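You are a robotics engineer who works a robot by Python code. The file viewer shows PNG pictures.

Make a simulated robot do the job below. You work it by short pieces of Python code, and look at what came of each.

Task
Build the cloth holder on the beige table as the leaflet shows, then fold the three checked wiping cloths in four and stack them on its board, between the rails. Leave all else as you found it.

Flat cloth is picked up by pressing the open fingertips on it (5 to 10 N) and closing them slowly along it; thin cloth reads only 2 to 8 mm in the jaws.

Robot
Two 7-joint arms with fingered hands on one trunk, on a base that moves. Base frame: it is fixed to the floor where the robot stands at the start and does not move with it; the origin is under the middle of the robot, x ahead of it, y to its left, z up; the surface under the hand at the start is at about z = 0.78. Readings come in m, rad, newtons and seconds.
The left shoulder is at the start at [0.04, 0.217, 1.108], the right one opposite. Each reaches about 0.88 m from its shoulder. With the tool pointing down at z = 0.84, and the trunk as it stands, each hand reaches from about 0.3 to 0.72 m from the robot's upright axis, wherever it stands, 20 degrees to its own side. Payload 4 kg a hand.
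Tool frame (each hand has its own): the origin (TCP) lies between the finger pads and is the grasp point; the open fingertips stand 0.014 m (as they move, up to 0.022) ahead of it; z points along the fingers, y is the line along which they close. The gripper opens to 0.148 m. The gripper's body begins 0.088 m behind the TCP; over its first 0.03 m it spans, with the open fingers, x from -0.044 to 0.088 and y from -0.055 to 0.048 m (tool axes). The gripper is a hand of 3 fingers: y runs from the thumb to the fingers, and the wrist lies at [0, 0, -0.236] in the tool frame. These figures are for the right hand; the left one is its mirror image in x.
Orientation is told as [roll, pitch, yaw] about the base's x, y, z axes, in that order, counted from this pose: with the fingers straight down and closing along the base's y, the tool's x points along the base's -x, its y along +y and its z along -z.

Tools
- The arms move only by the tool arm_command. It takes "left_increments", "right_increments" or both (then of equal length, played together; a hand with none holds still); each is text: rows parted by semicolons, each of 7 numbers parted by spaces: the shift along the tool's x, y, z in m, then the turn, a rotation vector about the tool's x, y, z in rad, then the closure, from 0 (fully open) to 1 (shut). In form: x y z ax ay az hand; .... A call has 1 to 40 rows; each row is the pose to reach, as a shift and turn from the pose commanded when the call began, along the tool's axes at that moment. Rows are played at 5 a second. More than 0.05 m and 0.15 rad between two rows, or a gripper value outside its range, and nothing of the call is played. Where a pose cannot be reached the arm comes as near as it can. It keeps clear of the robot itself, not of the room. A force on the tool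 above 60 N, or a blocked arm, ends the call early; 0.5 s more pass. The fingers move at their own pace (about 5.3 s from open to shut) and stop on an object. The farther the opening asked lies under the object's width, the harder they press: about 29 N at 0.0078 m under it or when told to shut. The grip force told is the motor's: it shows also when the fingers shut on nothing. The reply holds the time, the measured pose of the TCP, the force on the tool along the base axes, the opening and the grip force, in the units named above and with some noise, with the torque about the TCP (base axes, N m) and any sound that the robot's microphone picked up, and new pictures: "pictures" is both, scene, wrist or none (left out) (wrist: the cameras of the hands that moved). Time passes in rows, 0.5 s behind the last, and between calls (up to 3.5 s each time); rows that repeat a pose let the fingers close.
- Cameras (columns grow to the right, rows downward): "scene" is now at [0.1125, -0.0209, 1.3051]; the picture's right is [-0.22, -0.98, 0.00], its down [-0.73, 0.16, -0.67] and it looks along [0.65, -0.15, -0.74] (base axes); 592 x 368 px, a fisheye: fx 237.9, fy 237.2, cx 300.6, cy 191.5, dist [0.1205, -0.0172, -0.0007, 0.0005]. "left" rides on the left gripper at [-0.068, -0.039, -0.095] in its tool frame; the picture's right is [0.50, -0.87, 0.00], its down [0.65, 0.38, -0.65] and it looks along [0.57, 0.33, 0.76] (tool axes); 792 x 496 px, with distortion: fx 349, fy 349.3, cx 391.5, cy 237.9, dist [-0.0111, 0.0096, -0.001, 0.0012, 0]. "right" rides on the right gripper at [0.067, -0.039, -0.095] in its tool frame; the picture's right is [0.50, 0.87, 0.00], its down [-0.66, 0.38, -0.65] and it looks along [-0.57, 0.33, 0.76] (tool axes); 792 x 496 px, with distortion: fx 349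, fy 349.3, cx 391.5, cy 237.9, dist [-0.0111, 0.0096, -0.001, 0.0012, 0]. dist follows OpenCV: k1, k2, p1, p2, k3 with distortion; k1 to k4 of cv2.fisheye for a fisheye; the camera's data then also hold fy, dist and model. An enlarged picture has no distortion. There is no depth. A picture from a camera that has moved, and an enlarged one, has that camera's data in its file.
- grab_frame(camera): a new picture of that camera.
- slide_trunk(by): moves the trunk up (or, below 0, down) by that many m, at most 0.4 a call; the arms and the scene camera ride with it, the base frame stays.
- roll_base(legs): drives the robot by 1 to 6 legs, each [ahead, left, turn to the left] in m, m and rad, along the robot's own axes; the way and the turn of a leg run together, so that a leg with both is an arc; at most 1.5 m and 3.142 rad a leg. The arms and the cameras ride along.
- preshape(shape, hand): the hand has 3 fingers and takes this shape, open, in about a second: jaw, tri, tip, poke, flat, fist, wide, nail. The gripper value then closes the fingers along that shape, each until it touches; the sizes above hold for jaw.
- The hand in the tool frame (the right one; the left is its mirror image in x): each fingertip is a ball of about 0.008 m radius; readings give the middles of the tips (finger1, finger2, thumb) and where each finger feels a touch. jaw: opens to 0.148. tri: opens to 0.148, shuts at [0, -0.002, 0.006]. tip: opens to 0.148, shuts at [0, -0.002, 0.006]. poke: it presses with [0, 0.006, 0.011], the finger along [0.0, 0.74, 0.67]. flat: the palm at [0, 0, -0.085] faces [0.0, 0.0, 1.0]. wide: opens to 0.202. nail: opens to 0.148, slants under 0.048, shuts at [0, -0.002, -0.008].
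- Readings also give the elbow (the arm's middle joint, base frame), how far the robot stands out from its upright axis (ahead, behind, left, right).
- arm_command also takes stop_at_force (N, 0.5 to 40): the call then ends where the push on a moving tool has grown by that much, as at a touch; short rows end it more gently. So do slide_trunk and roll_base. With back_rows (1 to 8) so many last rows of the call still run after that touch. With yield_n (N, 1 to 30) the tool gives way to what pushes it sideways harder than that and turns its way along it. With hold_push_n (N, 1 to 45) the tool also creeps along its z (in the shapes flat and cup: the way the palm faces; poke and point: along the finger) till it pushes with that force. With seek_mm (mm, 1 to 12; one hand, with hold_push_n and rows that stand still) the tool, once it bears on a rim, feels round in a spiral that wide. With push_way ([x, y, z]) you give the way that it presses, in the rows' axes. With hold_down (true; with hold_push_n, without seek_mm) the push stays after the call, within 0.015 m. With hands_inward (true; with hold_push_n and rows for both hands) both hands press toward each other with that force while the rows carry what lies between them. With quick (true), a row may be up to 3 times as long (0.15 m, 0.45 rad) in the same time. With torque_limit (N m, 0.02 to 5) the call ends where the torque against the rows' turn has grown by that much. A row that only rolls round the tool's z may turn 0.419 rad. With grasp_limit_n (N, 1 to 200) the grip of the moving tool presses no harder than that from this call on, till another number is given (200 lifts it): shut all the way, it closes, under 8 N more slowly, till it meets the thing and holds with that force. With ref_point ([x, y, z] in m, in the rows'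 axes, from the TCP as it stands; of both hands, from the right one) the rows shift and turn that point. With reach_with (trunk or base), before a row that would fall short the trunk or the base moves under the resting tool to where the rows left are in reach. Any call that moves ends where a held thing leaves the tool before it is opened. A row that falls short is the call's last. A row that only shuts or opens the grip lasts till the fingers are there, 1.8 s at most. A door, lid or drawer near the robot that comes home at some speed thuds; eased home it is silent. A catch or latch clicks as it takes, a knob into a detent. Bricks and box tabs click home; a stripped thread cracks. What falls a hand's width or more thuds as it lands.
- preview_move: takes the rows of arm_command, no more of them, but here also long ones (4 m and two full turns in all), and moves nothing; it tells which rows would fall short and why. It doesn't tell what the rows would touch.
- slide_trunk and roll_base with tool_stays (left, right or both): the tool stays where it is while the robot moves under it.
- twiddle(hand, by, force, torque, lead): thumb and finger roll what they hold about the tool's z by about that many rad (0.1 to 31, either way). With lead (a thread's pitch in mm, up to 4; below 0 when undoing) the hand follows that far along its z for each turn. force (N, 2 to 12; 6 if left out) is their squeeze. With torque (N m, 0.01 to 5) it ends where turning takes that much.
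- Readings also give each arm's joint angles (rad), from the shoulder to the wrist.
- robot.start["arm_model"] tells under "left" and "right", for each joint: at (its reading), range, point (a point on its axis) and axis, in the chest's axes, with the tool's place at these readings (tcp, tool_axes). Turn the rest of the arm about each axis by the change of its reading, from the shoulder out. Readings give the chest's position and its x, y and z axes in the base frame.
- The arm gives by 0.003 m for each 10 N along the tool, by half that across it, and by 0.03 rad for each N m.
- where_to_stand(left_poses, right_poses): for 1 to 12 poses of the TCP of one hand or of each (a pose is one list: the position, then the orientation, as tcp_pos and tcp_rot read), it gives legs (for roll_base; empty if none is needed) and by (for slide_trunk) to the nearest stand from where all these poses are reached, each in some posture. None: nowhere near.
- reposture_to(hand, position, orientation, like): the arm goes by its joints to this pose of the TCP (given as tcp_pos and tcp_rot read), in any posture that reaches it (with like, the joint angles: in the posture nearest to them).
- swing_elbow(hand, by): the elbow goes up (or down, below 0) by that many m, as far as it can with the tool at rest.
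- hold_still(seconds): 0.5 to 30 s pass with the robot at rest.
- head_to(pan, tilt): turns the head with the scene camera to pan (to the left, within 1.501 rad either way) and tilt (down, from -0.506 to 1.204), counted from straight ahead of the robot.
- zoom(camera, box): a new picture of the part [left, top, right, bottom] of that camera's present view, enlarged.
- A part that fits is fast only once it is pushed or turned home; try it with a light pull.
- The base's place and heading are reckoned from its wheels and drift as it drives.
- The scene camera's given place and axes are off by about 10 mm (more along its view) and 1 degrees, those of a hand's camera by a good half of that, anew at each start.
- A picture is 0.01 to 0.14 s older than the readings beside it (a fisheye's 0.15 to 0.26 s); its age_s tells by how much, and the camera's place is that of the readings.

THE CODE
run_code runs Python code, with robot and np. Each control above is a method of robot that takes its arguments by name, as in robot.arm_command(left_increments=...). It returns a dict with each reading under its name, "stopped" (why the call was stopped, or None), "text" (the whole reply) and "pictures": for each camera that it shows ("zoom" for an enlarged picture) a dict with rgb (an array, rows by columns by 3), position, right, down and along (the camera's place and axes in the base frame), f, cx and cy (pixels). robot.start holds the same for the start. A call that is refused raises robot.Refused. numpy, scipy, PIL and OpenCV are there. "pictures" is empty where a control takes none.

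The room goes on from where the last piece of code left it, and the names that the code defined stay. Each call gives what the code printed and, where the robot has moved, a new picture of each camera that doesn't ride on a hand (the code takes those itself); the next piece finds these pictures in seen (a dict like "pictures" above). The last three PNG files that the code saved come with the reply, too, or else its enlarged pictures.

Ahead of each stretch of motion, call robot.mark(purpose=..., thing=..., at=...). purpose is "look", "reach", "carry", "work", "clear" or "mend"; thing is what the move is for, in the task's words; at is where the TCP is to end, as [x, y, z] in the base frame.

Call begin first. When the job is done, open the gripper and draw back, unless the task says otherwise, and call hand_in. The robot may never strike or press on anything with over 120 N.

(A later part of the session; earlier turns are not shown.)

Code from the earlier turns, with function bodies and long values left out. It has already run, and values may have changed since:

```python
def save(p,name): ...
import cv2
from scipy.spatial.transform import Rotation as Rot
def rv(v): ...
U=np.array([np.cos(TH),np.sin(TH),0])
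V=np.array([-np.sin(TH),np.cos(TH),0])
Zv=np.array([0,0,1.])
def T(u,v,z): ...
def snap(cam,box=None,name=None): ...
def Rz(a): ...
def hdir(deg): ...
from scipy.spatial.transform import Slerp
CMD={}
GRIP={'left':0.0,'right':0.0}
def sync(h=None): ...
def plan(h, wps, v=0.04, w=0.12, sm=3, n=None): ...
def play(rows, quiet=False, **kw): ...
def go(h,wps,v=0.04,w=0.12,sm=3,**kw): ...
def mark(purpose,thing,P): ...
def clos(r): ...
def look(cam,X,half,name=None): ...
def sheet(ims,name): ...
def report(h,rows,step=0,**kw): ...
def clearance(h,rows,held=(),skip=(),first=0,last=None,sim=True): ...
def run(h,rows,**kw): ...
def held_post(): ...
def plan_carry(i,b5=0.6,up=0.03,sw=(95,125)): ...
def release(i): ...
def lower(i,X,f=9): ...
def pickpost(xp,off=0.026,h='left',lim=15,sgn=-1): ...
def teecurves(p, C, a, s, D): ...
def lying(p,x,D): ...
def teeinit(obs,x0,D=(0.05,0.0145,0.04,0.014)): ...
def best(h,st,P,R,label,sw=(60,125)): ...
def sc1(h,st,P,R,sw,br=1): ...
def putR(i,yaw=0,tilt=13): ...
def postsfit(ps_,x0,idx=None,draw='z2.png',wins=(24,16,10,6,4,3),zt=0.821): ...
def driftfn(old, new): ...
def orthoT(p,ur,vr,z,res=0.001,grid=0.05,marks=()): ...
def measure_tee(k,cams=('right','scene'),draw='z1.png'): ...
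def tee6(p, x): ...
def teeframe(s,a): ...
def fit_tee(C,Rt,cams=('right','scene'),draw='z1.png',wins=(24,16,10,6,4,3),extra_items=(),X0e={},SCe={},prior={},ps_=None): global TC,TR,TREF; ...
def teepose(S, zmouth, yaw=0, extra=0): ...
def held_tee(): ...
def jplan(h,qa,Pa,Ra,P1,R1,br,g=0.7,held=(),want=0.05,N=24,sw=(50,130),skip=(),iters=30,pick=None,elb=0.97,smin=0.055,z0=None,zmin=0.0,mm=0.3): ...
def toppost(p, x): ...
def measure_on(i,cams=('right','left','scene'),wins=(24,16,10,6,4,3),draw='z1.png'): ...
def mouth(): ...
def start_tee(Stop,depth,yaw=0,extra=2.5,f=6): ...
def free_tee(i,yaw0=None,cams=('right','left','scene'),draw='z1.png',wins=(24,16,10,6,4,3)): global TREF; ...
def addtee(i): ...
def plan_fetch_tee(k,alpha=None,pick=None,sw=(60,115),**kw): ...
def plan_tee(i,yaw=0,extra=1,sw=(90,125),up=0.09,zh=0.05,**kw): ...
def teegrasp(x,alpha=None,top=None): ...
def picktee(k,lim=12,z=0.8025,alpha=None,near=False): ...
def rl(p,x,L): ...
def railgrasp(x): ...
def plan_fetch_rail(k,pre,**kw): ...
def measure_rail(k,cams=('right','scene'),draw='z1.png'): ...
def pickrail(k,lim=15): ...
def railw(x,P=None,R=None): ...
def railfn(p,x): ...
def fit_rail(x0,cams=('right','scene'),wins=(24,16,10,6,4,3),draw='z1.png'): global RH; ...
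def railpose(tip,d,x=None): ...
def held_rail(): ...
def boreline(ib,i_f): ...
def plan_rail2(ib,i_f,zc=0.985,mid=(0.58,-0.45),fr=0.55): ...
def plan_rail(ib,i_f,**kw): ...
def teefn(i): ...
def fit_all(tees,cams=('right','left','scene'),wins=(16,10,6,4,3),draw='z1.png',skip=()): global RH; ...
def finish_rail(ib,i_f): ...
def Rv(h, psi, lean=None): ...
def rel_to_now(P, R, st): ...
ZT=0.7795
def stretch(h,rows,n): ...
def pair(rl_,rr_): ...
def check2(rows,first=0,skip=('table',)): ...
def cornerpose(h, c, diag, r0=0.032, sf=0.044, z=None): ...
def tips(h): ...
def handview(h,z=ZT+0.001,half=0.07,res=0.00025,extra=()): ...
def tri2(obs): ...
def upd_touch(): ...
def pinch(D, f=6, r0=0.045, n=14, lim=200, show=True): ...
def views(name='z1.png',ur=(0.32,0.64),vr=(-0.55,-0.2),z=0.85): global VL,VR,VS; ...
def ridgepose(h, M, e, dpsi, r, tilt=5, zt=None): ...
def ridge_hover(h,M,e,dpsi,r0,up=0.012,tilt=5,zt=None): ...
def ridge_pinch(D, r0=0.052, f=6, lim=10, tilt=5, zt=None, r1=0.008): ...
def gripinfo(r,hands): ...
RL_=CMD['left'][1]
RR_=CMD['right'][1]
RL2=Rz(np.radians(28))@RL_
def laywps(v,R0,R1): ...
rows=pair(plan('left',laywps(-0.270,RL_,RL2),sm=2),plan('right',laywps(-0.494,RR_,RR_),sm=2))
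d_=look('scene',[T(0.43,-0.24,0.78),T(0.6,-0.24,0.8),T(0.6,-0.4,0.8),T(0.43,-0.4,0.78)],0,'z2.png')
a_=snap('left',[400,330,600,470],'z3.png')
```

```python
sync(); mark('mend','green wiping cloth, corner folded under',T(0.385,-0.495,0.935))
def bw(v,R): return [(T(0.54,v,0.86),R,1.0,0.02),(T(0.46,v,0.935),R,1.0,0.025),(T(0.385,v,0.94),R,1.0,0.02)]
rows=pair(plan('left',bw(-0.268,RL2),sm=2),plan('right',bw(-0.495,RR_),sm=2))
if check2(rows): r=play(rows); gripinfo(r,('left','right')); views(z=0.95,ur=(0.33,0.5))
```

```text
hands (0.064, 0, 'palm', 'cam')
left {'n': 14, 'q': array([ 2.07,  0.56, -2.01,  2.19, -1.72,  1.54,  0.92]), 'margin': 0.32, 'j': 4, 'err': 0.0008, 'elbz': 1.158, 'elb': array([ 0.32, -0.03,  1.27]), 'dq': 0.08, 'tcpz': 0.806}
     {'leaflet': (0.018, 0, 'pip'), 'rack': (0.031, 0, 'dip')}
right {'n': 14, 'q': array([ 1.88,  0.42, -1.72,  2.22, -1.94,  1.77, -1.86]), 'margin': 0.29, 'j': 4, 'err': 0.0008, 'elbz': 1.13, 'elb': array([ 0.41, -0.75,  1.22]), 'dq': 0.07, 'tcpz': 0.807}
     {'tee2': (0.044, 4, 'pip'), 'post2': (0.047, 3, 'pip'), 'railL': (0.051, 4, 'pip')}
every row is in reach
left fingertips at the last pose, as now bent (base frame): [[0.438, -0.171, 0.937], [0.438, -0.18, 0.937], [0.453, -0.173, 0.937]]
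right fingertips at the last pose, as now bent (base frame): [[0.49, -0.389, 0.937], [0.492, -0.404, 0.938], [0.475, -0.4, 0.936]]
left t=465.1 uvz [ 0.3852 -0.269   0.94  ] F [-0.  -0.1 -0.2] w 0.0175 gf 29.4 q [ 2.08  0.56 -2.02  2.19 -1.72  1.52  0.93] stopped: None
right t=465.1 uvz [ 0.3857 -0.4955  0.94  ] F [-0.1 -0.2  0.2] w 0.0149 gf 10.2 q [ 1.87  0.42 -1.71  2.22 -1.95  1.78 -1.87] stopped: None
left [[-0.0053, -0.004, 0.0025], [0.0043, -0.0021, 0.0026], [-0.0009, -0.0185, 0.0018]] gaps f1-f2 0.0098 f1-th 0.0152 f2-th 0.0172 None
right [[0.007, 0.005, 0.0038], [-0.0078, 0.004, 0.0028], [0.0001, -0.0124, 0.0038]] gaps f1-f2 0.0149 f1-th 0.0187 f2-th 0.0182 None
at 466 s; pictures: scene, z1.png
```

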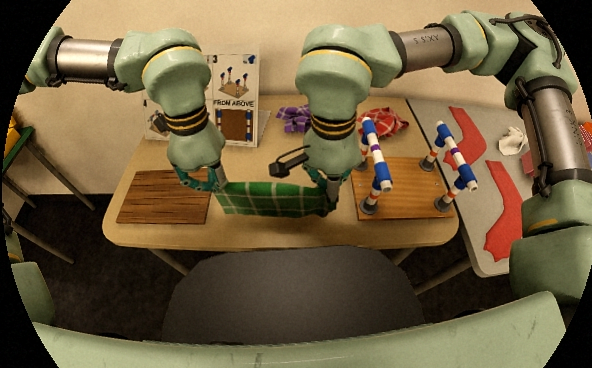

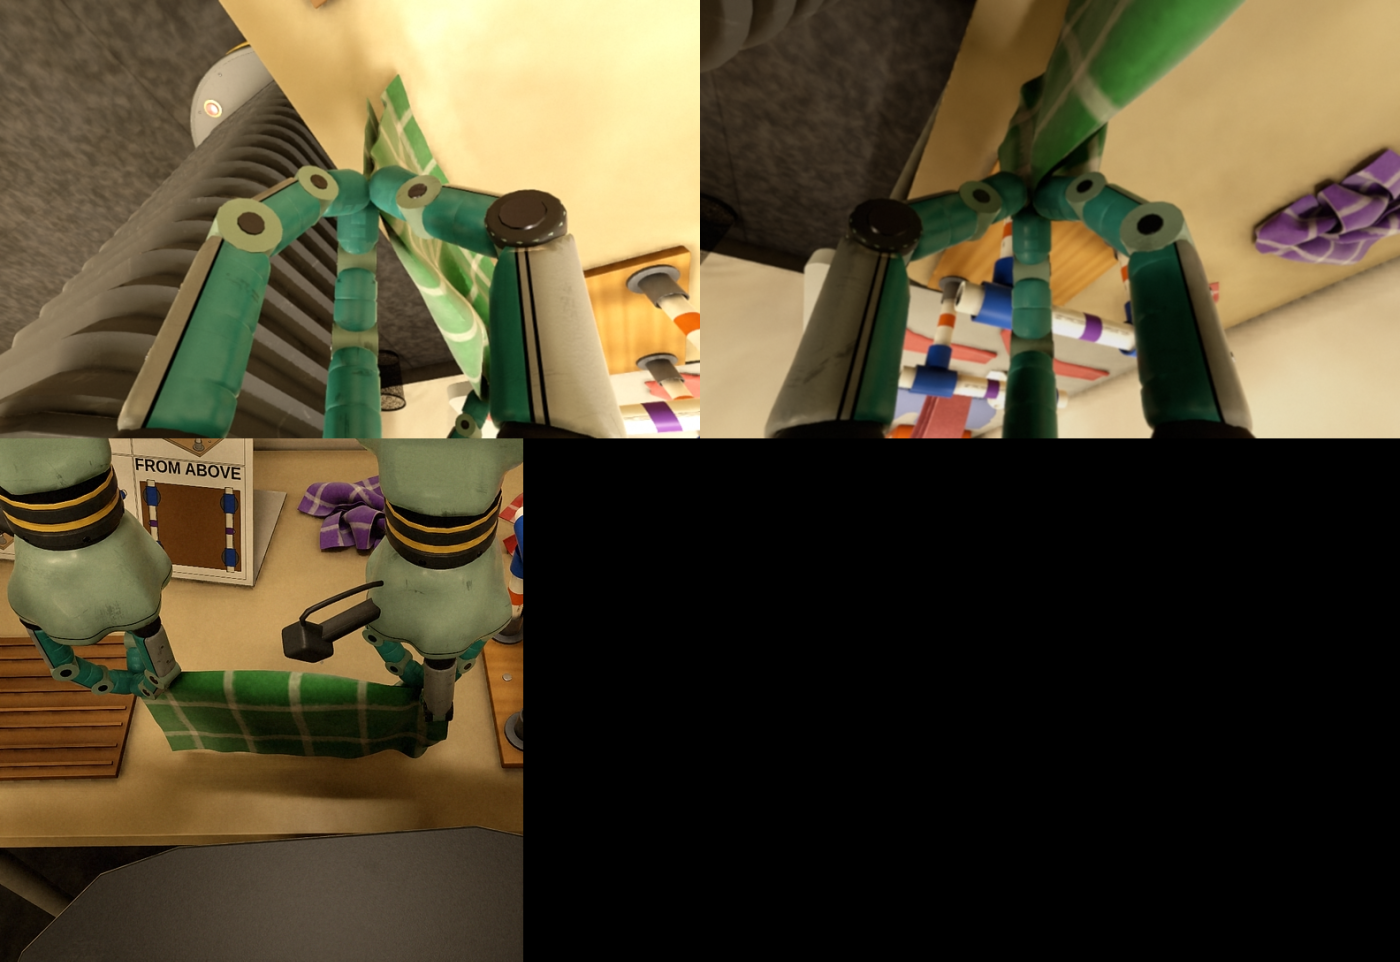

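```python
sync(); mark('work','lay the half-folded green cloth down',T(0.572,-0.495,0.803))
def fw(v,R): return [(T(0.392,v,0.92),R,1.0,0.012),(T(0.435,v,0.897),R,1.0,0.016),(T(0.485,v,0.875),R,1.0,0.018),(T(0.535,v,0.84),R,1.0,0.018),(T(0.572,v,0.803),R,1.0,0.014)]
rows=pair(plan('left',fw(-0.268,RL2),sm=2),plan('right',fw(-0.495,RR_),sm=2))
r=play(rows); gripinfo(r,('left','right'))
c_=look('scene',[T(0.42,-0.23,0.78),T(0.6,-0.23,0.8),T(0.6,-0.54,0.8),T(0.42,-0.54,0.78)],0,'z1.png')
a_=snap('left',[400,330,600,470],'z3.png')
```

```text
left t=469.7 uvz [ 0.5713 -0.2677  0.8028] F [-1.   0.2  0.1] w 0.0175 gf 29.2 q [ 1.71  0.31 -2.12  1.35 -1.74  1.42  0.44] stopped: None
right t=469.7 uvz [ 0.5715 -0.4944  0.8039] F [-0.8 -0.   0.8] w 0.0145 gf 9.3 q [ 1.62  0.31 -1.92  1.48 -2.02  1.53 -2.36] stopped: None
left [[-0.0053, -0.004, 0.0025], [0.0043, -0.0021, 0.0026], [-0.0009, -0.0185, 0.0018]] gaps f1-f2 0.0098 f1-th 0.0152 f2-th 0.0172 None
right [[0.007, 0.005, 0.0038], [-0.0078, 0.004, 0.0028], [0.0001, -0.0124, 0.0038]] gaps f1-f2 0.0149 f1-th 0.0187 f2-th 0.0182 None
at 470 s; pictures: scene, z1.png, z3.png
```

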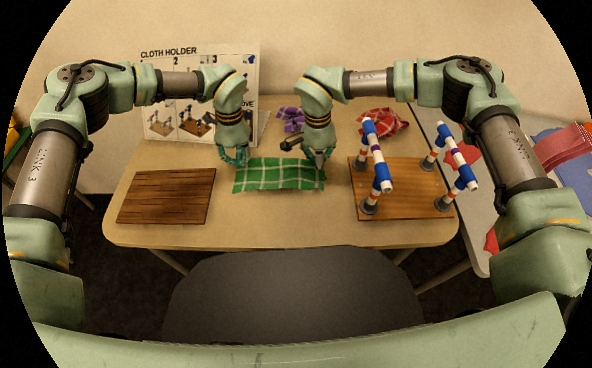

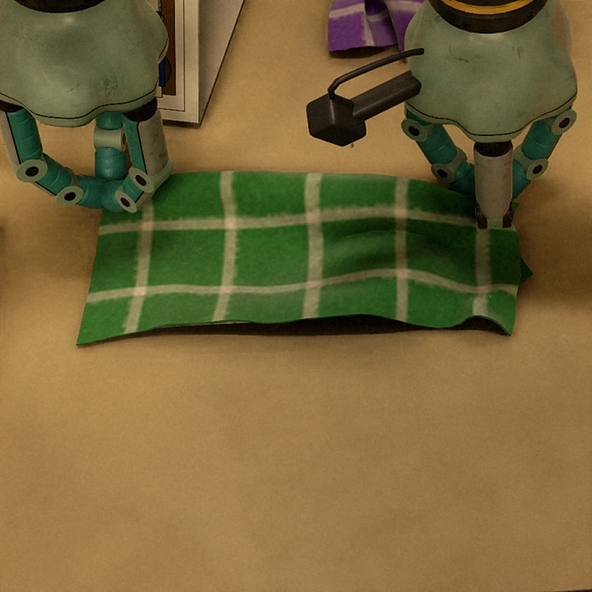

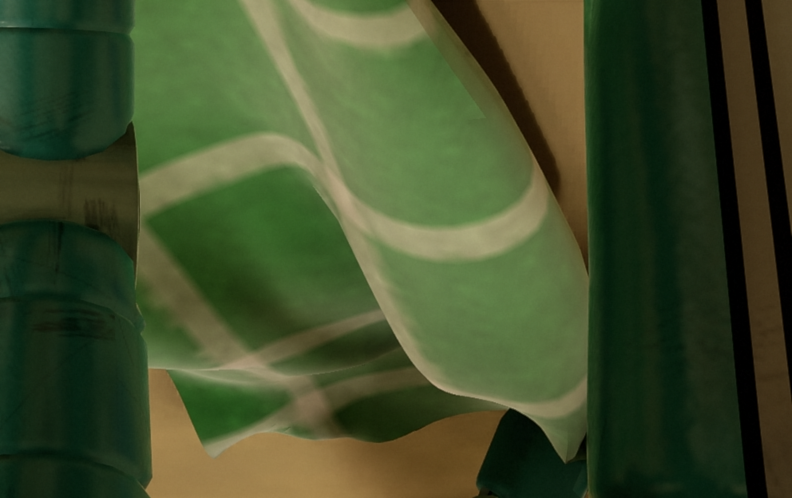

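```python
sync(); Pl,Pr=CMD['left'][0],CMD['right'][0]; mark('clear','green wiping cloth',T(0.52,-0.52,0.9))
GRIP['left']=clos(0.0165); GRIP['right']=clos(0.015)
def rel(P,R,dv): return [(P,R,clos(0.024),None,2),(P+0.012*Zv,R,clos(0.028),None,2),(P+0.04*Zv-0.004*U,R,clos(0.034),None,2),(P+0.085*Zv-0.04*U+dv*V,R,clos(0.045),None,4)]
rows=pair(plan('left',rel(Pl,RL2,0.02),sm=1),plan('right',rel(Pr,RR_,0.0),sm=1))
if check2(rows): r=play(rows); views(z=0.8,ur=(0.42,0.62))
c_=look('scene',[T(0.42,-0.23,0.78),T(0.6,-0.23,0.8),T(0.6,-0.54,0.8),T(0.42,-0.54,0.78)],0)
save(orthoT(c_,(0.42,0.62),(-0.55,-0.22),0.785,res=0.0003,grid=0.02),'z2.png')
```

```text
hands (0.067, 0, 'palm', 'cam')
left {'n': 11, 'q': array([ 1.91,  0.44, -2.1 ,  1.61, -1.71,  1.52,  0.48]), 'margin': 0.45, 'j': 3, 'err': 0.0005, 'elbz': 1.156, 'elb': array([ 0.36, -0.07,  1.22]), 'dq': 0.05, 'tcpz': 0.803}
     {'leaflet': (0.014, 2, 'pip'), 'rack': (0.019, 2, 'dip')}
right {'n': 11, 'q': array([ 1.79,  0.37, -1.88,  1.69, -1.96,  1.66, -2.29]), 'margin': 0.63, 'j': 7, 'err': 0.0005, 'elbz': 1.13, 'elb': array([ 0.42, -0.73,  1.19]), 'dq': 0.05, 'tcpz': 0.804}
     {'tee2': (0.039, 8, 'pip'), 'post2': (0.044, 7, 'pip'), 'railL': (0.046, 8, 'pip'), 'board': (0.054, 2, 'dip')}
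every row is in reach
left fingertips at the last pose, as now bent (base frame): [[0.576, -0.117, 0.885], [0.576, -0.126, 0.885], [0.591, -0.12, 0.885]]
right fingertips at the last pose, as now bent (base frame): [[0.632, -0.356, 0.885], [0.635, -0.37, 0.886], [0.617, -0.366, 0.884]]
left t=472.9 uvz [ 0.5319 -0.248   0.8874] F [-0.5  0.2 -1.1] w 0.0733 gf 0.1 q [ 1.92  0.43 -2.12  1.6  -1.7   1.5   0.48] stopped: None
right t=472.9 uvz [ 0.532  -0.495   0.8884] F [-0.6 -0.5 -0.3] w 0.0733 gf 0.1 q [ 1.79  0.37 -1.88  1.7  -1.96  1.65 -2.28] stopped: None
at 473 s; pictures: scene, z1.png, z2.png
```

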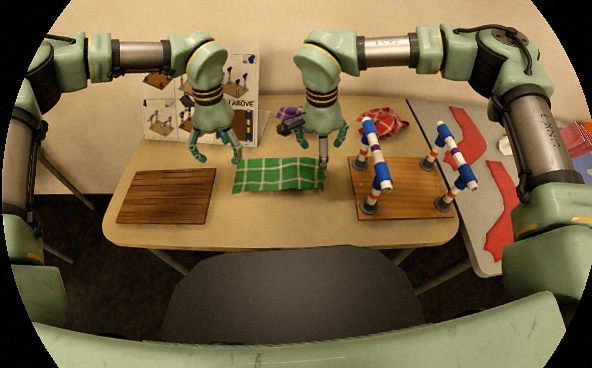

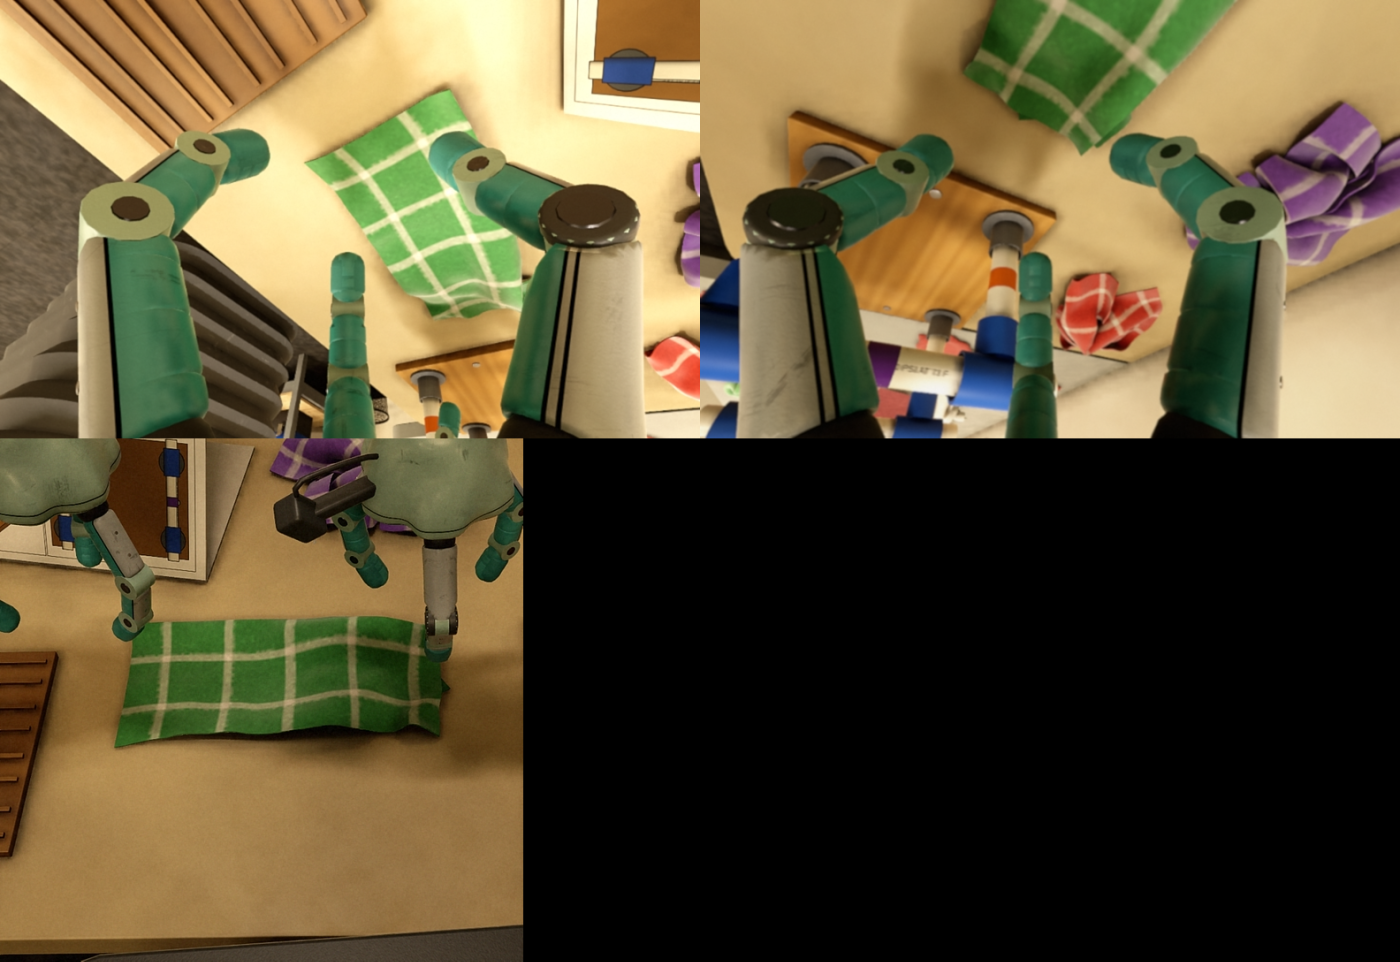

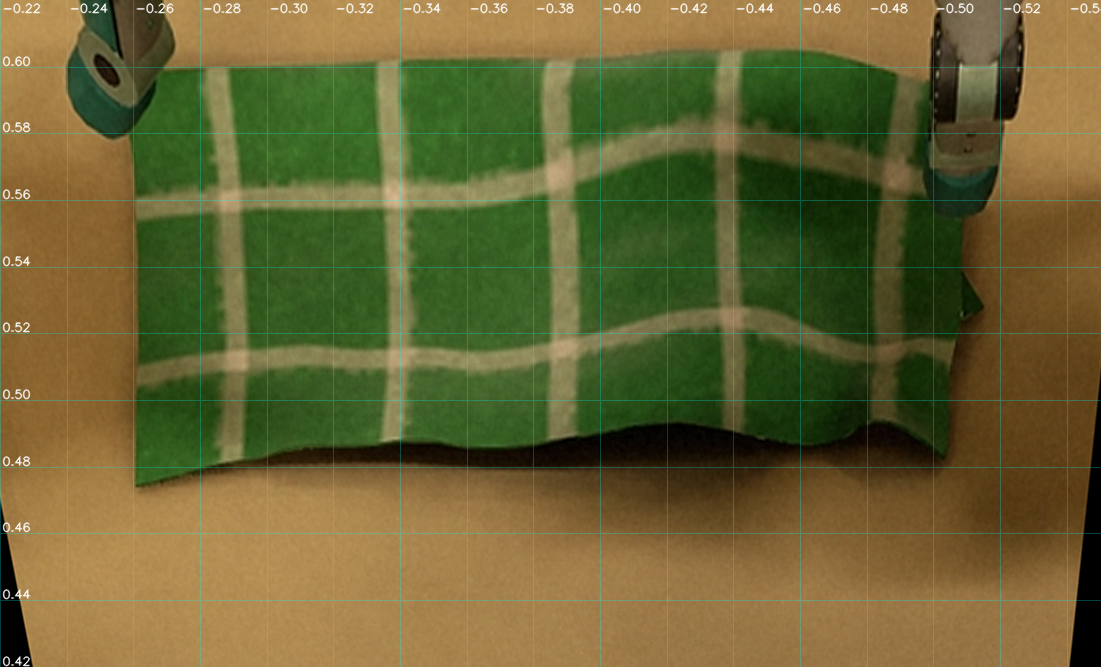

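```python
a_=snap('right',[280,20,520,190],'z1.png'); b_=snap('left',[420,250,620,380],'z2.png')
c_=look('scene',[T(0.46,-0.36,0.78),T(0.6,-0.36,0.8),T(0.6,-0.53,0.8),T(0.46,-0.53,0.78)],0)
im=(np.clip((c_['rgb']/255.)**0.6,0,1)*255).astype(np.uint8); save(cv2.resize(im,None,fx=1.6,fy=1.6),'z3.png')
```

```text
at 473 s; pictures: z1.png, z2.png, z3.png
```

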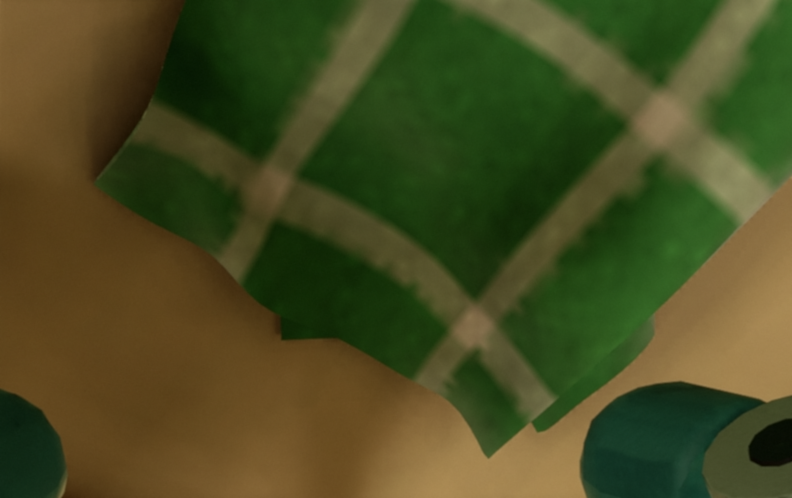

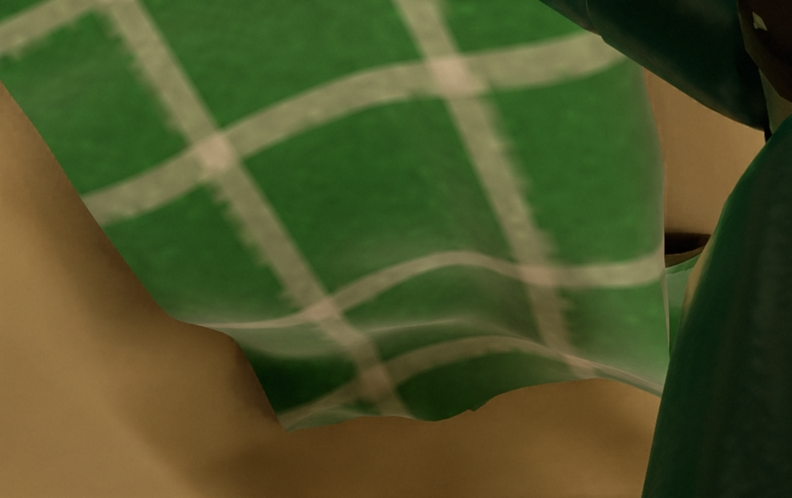

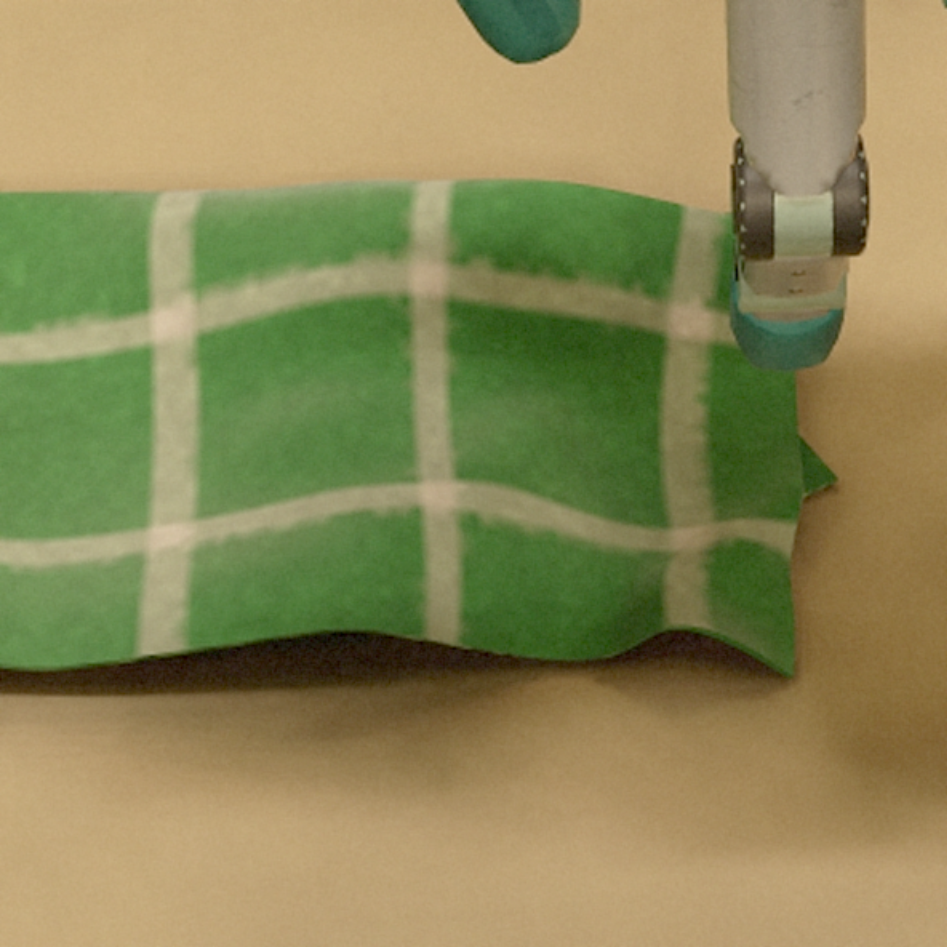

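```python
print('bottom tip',tri2([(a_,(282,339)),(c_,(836/1.6,482/1.6))]))
print('top corner',tri2([(a_,(97,181)),(c_,(794/1.6,676/1.6))]))
print('top edge at tip a',tri2([(a_,(281,317)),(c_,(804/1.6,497/1.6))]))
print('top edge at tip b',tri2([(a_,(338,339)),(c_,(798/1.6,435/1.6))]))
print('cross1',tri2([(a_,(268,187)),(c_,(688/1.6,538/1.6))]))
print('cross2',tri2([(a_,(473,329)),(c_,(688/1.6,324/1.6))]))
print('cross3',tri2([(a_,(660,120)),(c_,(428/1.6,277/1.6))]))
print('hump',tri2([(b_,(320,313)),(c_,(438/1.6,492/1.6))]))
print('mid',tri2([(b_,(214,152)),(c_,(168/1.6,539/1.6))]),tri2([(b_,(452,75)),(c_,(174/1.6,325/1.6))]))
```

```text
bottom tip (array([ 0.5305, -0.516 ,  0.7827]), array([0.0015, 0.0015]))
top corner (array([ 0.4858, -0.5048,  0.7816]), array([0.0009, 0.0009]))
top edge at tip a (array([ 0.5274, -0.5104,  0.783 ]), array([0.0024, 0.0024]))
top edge at tip b (array([ 0.5403, -0.5092,  0.7846]), array([0.0014, 0.0014]))
cross1 (array([ 0.5135, -0.4869,  0.7874]), array([0.0014, 0.0014]))
cross2 (array([ 0.5596, -0.4886,  0.795 ]), array([0.0016, 0.0016]))
cross3 (array([ 0.5614, -0.4388,  0.806 ]), array([0.0012, 0.0012]))
hump (array([ 0.5152, -0.4392,  0.7985]), array([0.0001, 0.0001]))
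mid (array([ 0.5122, -0.3894,  0.7889]), array([0.0003, 0.0003])) (array([ 0.5628, -0.3887,  0.7905]), array([0.0004, 0.0004]))
at 473 s; pictures: none, as the robot has not moved
```

```python
def digitpose(h,X,a,psi,r,tilt):
    # TCP pose with the fingertip that points toward a (deg) centred at X; the wrist leans that way by tilt
    R0=Rv(h,psi); Rt=rv(np.radians(tilt)*np.cross(Zv,hdir(a))); return X-Rt@(r*hdir(a)-0.006*Zv),Rt@R0
sync(); X0_=T(0.5305,-0.5150,ZT+0.0125)
P1,R1=digitpose('right',X0_,-90,90,0.045,20)
rows=plan('right',[(P1+0.035*Zv,R1,None,0.025),(P1+0.006*Zv,R1,None,0.012)],sm=2)
print(report('right',rows),clearance('right',rows,skip=('table',)))
end=[(P1,R1,GRIP['right']),(P1+T(-0.045,-0.005,0),R1,GRIP['right'])]; print(clearance('right',rows+end,skip=('table',),first=len(rows)))
```

```text
{'n': 11, 'q': array([ 1.45,  0.57, -1.65,  1.72, -1.94,  1.32, -1.8 ]), 'margin': 0.69, 'j': 3, 'err': 0.0011, 'elbz': 1.082, 'elb': array([ 0.4 , -0.8 ,  1.08]), 'dq': 0.08, 'tcpz': 0.819} {'tee2': (0.032, 9, 'palm'), 'railL': (0.036, 9, 'palm'), 'post2': (0.04, 3, 'pip'), 'board': (0.048, 10, 'dip')}
{'tee2': (0.032, 11, 'palm'), 'railL': (0.032, 12, 'palm'), 'tee3': (0.034, 12, 'palm'), 'board': (0.041, 12, 'dip'), 'post2': (0.042, 11, 'palm'), 'post3': (0.045, 12, 'palm')}
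at 473 s; pictures: none, as the robot has not moved
```

```python
mark('mend','green wiping cloth, lower corner',P1)
r=play({'right':rows}); sync('right'); print(tips('right'))
a_=snap('right',[280,180,480,360]); c_=look('scene',[T(0.47,-0.46,0.78),T(0.58,-0.46,0.8),T(0.58,-0.55,0.8),T(0.47,-0.55,0.78)],0)
sheet([handview('right',z=0.783,half=0.07),c_['rgb']],'z1.png')
```

```text
right t=475.4 uvz [ 0.5301 -0.4745  0.8193] F [-0.8  1.3  0.1] w 0.0733 gf 0.1 q [ 1.44  0.57 -1.63  1.72 -1.95  1.34 -1.81] stopped: None
[array([ 0.5686, -0.451 ,  0.8214]), array([ 0.5299, -0.5135,  0.7984]), array([ 0.4918, -0.4515,  0.822 ])]
at 475 s; pictures: scene, z1.png
```

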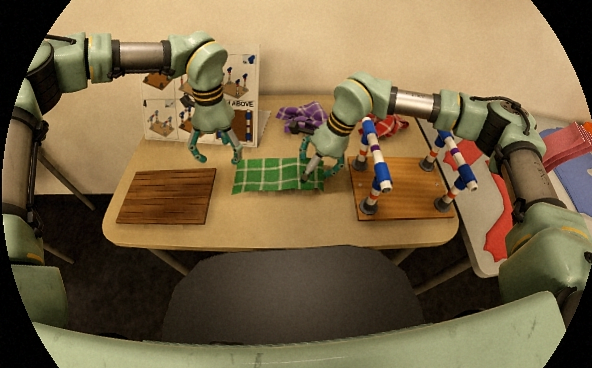

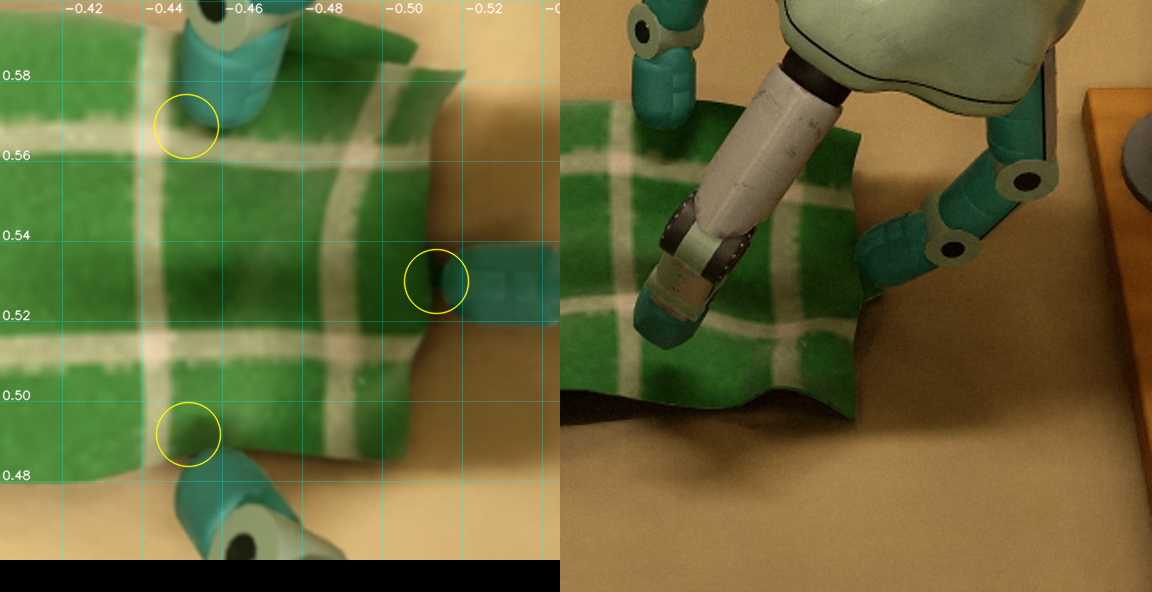

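```python
P,R=CMD['right']; g=GRIP['right']; Pa=P+T(0,-0.002,-0.005)
r=go('right',[(Pa,R,None,0.003)],sm=1,stop_at_force=3); sync('right'); Pa=CMD['right'][0]
rows=[(Pa,R,g)]*3+plan('right',[(Pa+T(-0.008,-0.006,0),R,None,0.004),(Pa+T(-0.028,-0.006,0),R,None,0.005),(Pa+T(-0.047,0.0,0),R,None,0.005)],sm=1)
r=play({'right':rows},hold_push_n=4,push_way=(R.T@-Zv).tolist()); print(r.get('right_touch'),tips('right'))
c_=look('scene',[T(0.44,-0.38,0.78),T(0.6,-0.38,0.8),T(0.6,-0.55,0.8),T(0.44,-0.55,0.78)],0)
sheet([handview('right',z=0.783,half=0.09,res=0.0003),c_['rgb']],'z1.png')
```

```text
right t=476.4 uvz [ 0.5305 -0.4761  0.8142] F [-0.7  1.4  0. ] w 0.0733 gf 0.1 q [ 1.43  0.58 -1.63  1.71 -1.95  1.33 -1.81] stopped: None
right t=480.0 uvz [ 0.4842 -0.477   0.8108] F [0.4 0.6 5.1] w 0.0742 gf 0.1 q [ 1.41  0.62 -1.64  1.91 -2.05  1.32 -1.64] stopped: None
None [array([ 0.5226, -0.4535,  0.813 ]), array([ 0.4839, -0.5185,  0.79  ]), array([ 0.4458, -0.454 ,  0.8132])]
at 480 s; pictures: scene, z1.png
```

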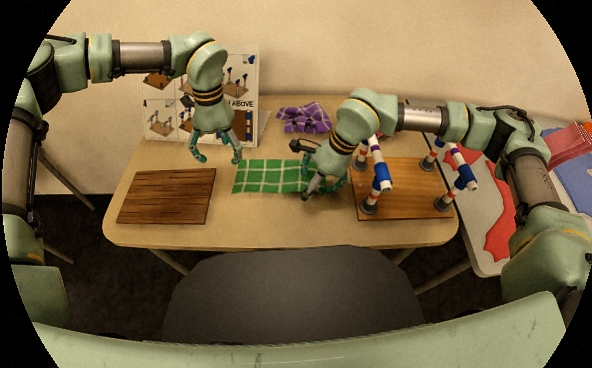

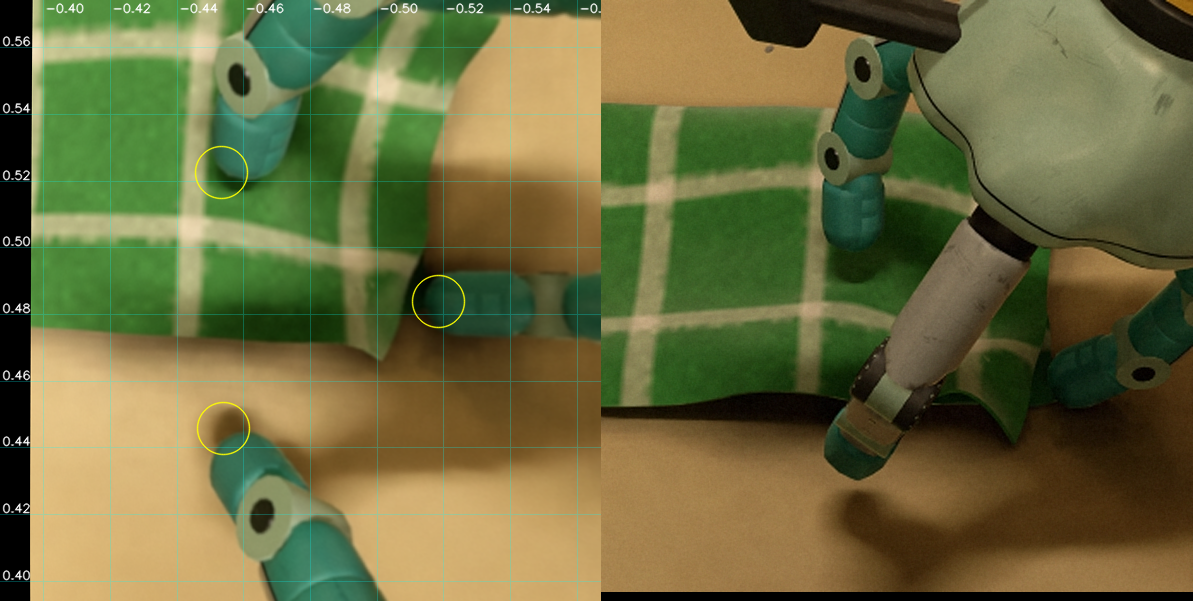

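```python
sync('right'); Pa,R=CMD['right']
rows=plan('right',[(Pa+T(-0.02,0.001,0),R,None,0.005)],sm=1)
r=play({'right':rows},hold_push_n=4,push_way=(R.T@-Zv).tolist()); sync('right'); Pa,R=CMD['right']
M=(0.54,-0.388); P1,R1=ridge_hover('right',M,0,0,0.052,up=0.05,tilt=15)
rows=plan('right',[(Pa+0.025*Zv,R,None,0.012),(P1+0.005*Zv,R1,clos(0.052))],sm=2,w=0.13)
rl_=plan('left',[(T(0.47,-0.17,0.93),None,None)],sm=2)
rows=pair(rl_,rows)
if check2(rows):
    mark('reach','green wiping cloth, middle of the strip',P1-0.05*Zv); r=play(rows); sync()
c_=look('scene',[T(0.42,-0.23,0.78),T(0.62,-0.23,0.8),T(0.62,-0.55,0.8),T(0.42,-0.55,0.78)],0)
save(orthoT(c_,(0.42,0.62),(-0.55,-0.22),0.785,res=0.0003,grid=0.02),'z2.png'); a_=snap('right',None,'z1.png')
```

```text
right t=482.1 uvz [ 0.4635 -0.4759  0.8102] F [0.1 1.8 3.3] w 0.0736 gf 0.0 q [ 1.4   0.64 -1.65  1.99 -2.09  1.32 -1.57] stopped: None
hands (0.085, 5, 'pip', 'cam')
left {'n': 17, 'q': array([ 2.09,  0.69, -2.18,  1.88, -1.72,  1.55,  0.45]), 'margin': 0.38, 'j': 3, 'err': 0.0004, 'elbz': 1.224, 'elb': array([0.3 , 0.01, 1.26]), 'dq': 0.03, 'tcpz': 0.888}
     {}
right {'n': 17, 'q': array([ 1.54,  0.09, -1.63,  1.2 , -1.99,  1.96, -0.52]), 'margin': 0.49, 'j': 2, 'err': 0.0013, 'elbz': 1.071, 'elb': array([ 0.44, -0.63,  1.11]), 'dq': 0.12, 'tcpz': 0.812}
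     {'tee3': (0.032, 1, 'palm'), 'railL': (0.035, 1, 'palm'), 'post3': (0.039, 0, 'palm'), 'board': (0.043, 0, 'pip'), 'leaflet': (0.048, 16, 'cam')}
every row is in reach
left fingertips at the last pose, as now bent (base frame): [[0.467, -0.026, 0.928], [0.481, -0.103, 0.923], [0.54, -0.052, 0.923]]
right fingertips at the last pose, as now bent (base frame): [[0.618, -0.296, 0.847], [0.545, -0.273, 0.865], [0.6, -0.22, 0.847]]
left t=486.7 uvz [ 0.4701 -0.1697  0.9308] F [-0.3  0.3  0.1] w 0.0733 gf 0.0 q [ 2.09  0.69 -2.17  1.88 -1.73  1.56  0.45] stopped: None
right t=486.7 uvz [ 0.5162 -0.387   0.8587] F [-0.3  0.2 -0.3] w 0.0868 gf 0.0 q [ 1.54  0.09 -1.64  1.2  -1.96  1.94 -0.52] stopped: None
at 487 s; pictures: scene, z2.png, z1.png
```

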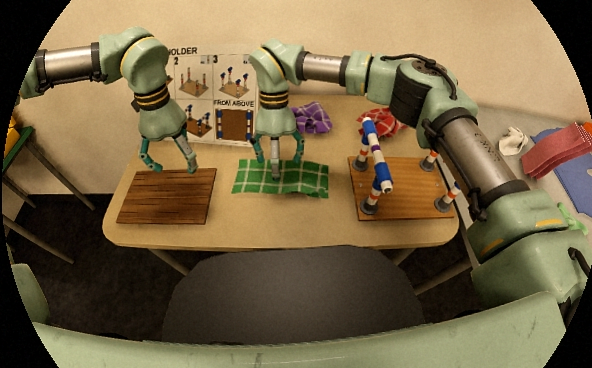

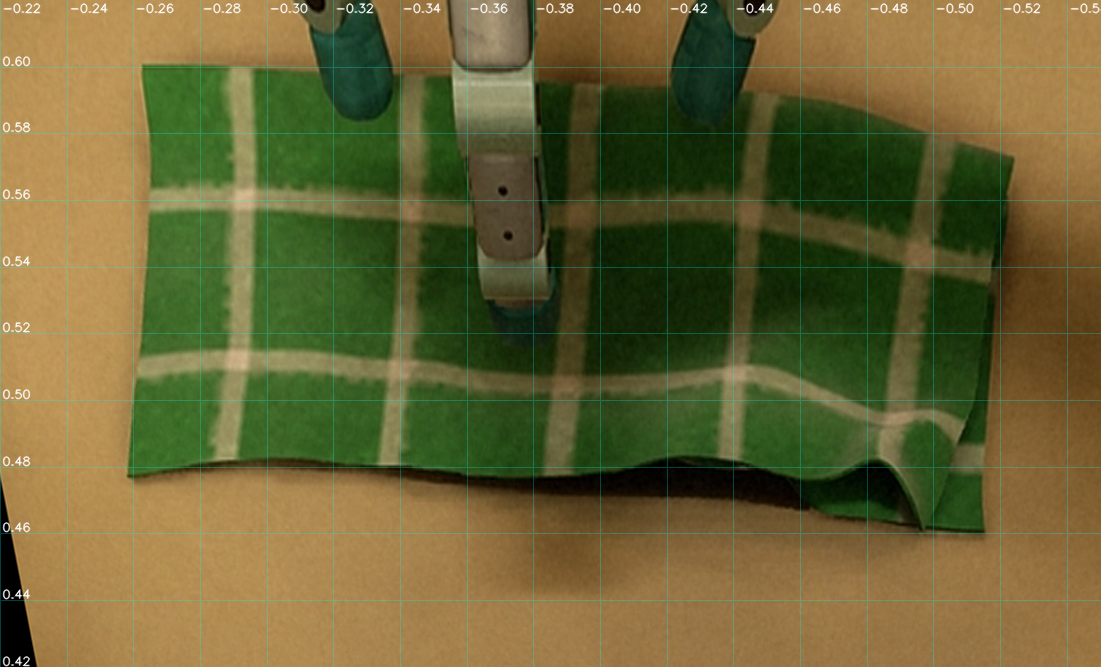

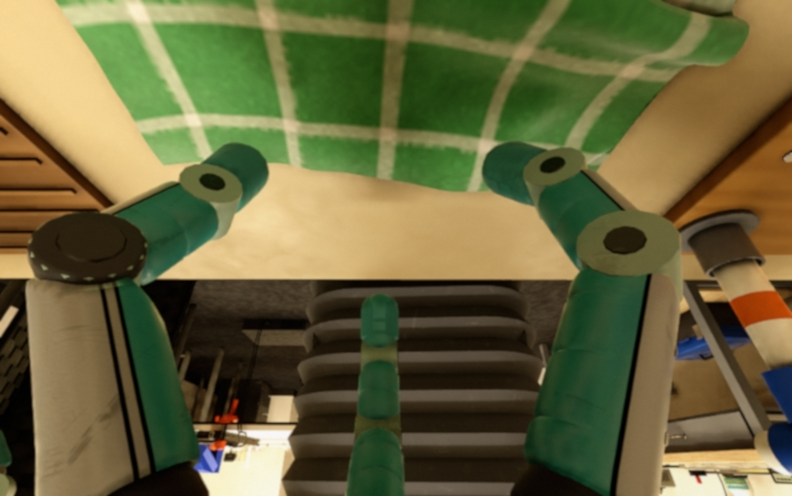

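```python
mark('work','pinch the green strip at its second fold line',T(0.54,-0.39,0.797))
r=ridge_pinch({'right':((0.547,-0.3895),-3.5,0,30)},tilt=15,zt=ZT+0.017,f=6,lim=10)
c_=look('scene',[T(0.42,-0.23,0.78),T(0.62,-0.23,0.8),T(0.62,-0.55,0.8),T(0.42,-0.55,0.78)],0,'z2.png'); a_=snap('right',None,'z1.png'); b_=snap('left',None,'z3.png')
```

```text
{'right': array([0.2, 0.2, 0.1])}
right t=494.3 uvz [ 0.5398 -0.3916  0.795 ] F [-1.6 -1.   7.7] w 0.0182 gf 9.8 q [ 1.5  -0.04 -1.82  0.95 -1.95  1.88 -1.08] stopped: None
right [[0.0087, 0.0074, 0.0032], [-0.0091, 0.006, 0.003], [-0.0003, -0.011, 0.0034]] gaps f1-f2 0.0179 f1-th 0.0205 f2-th 0.0191 None
at 496 s; pictures: scene, z2.png, z1.png, z3.png
```

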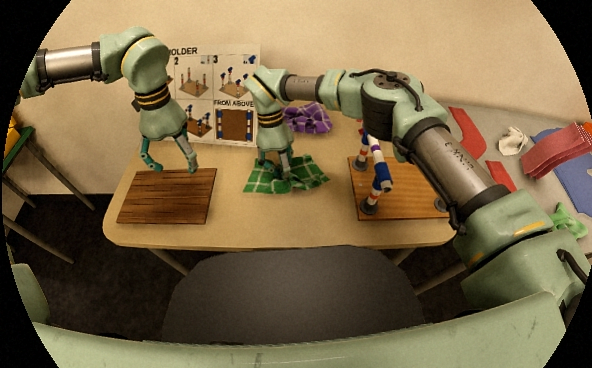

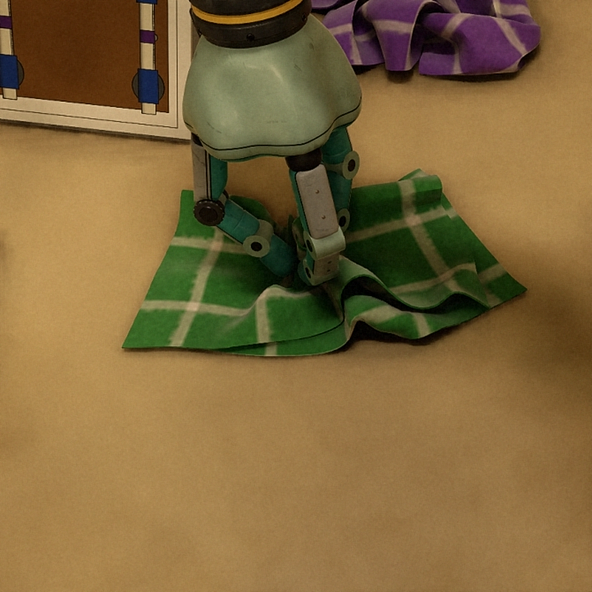

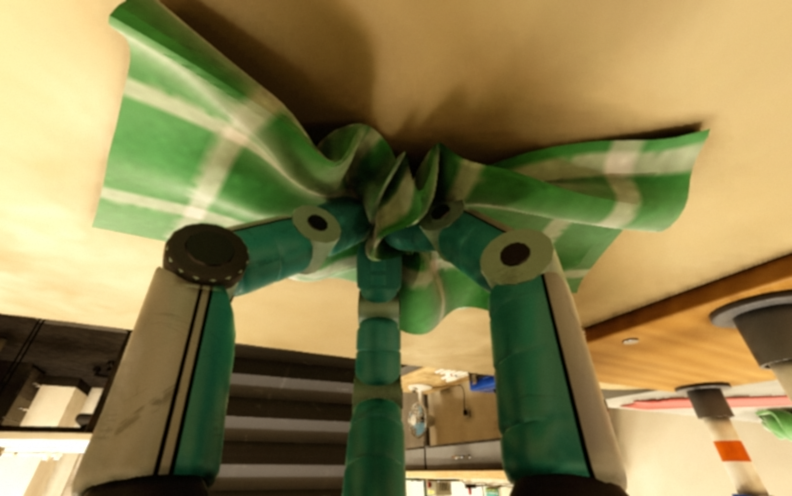

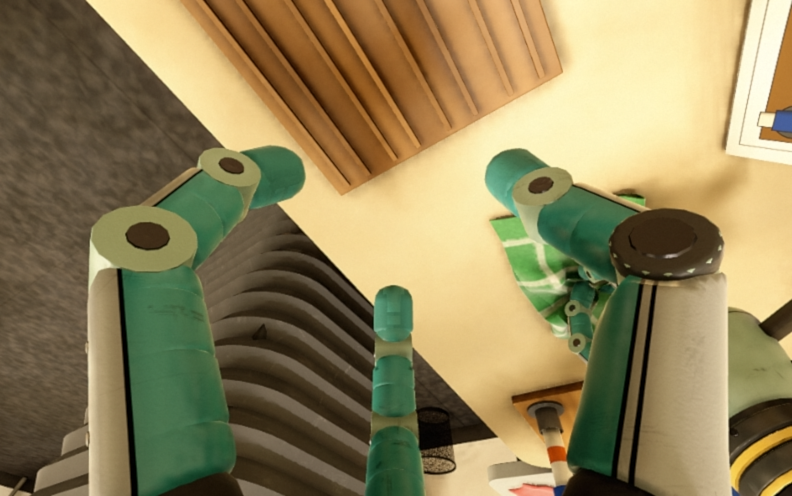

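```python
sync('right'); P,R=CMD['right']; R2=Rv('right',26.5)
mark('work','fold the green cloth in four',T(0.52,-0.39,0.95))
rows=plan('right',[(P+0.02*Zv,R,1.0,0.008),(T(0.53,-0.39,0.88),R2,1.0,0.016),(T(0.52,-0.39,0.95),R2,1.0,0.018)],sm=2)
r=run('right',rows); gripinfo(r,('right',))
c_=look('scene',[T(0.43,-0.28,0.78),T(0.62,-0.28,0.96),T(0.62,-0.5,0.96),T(0.43,-0.5,0.78)],0,'z2.png'); a_=snap('right',None,'z1.png'); b_=snap('left',None,'z3.png')
```

```text
off by right 0.0033 0.005
right t=498.9 uvz [ 0.5194 -0.3903  0.9468] F [-0.2 -0.3  0. ] w 0.0142 gf 10.3 q [ 1.76  0.16 -1.66  1.49 -1.97  1.86 -0.72] stopped: None
elbow [ 0.432 -0.658  1.191]
right [[0.0072, 0.0061, 0.0028], [-0.0081, 0.0054, 0.0026], [0.0002, -0.0112, 0.0043]] gaps f1-f2 0.0153 f1-th 0.0187 f2-th 0.0186 None
at 499 s; pictures: scene, z2.png, z1.png, z3.png
```

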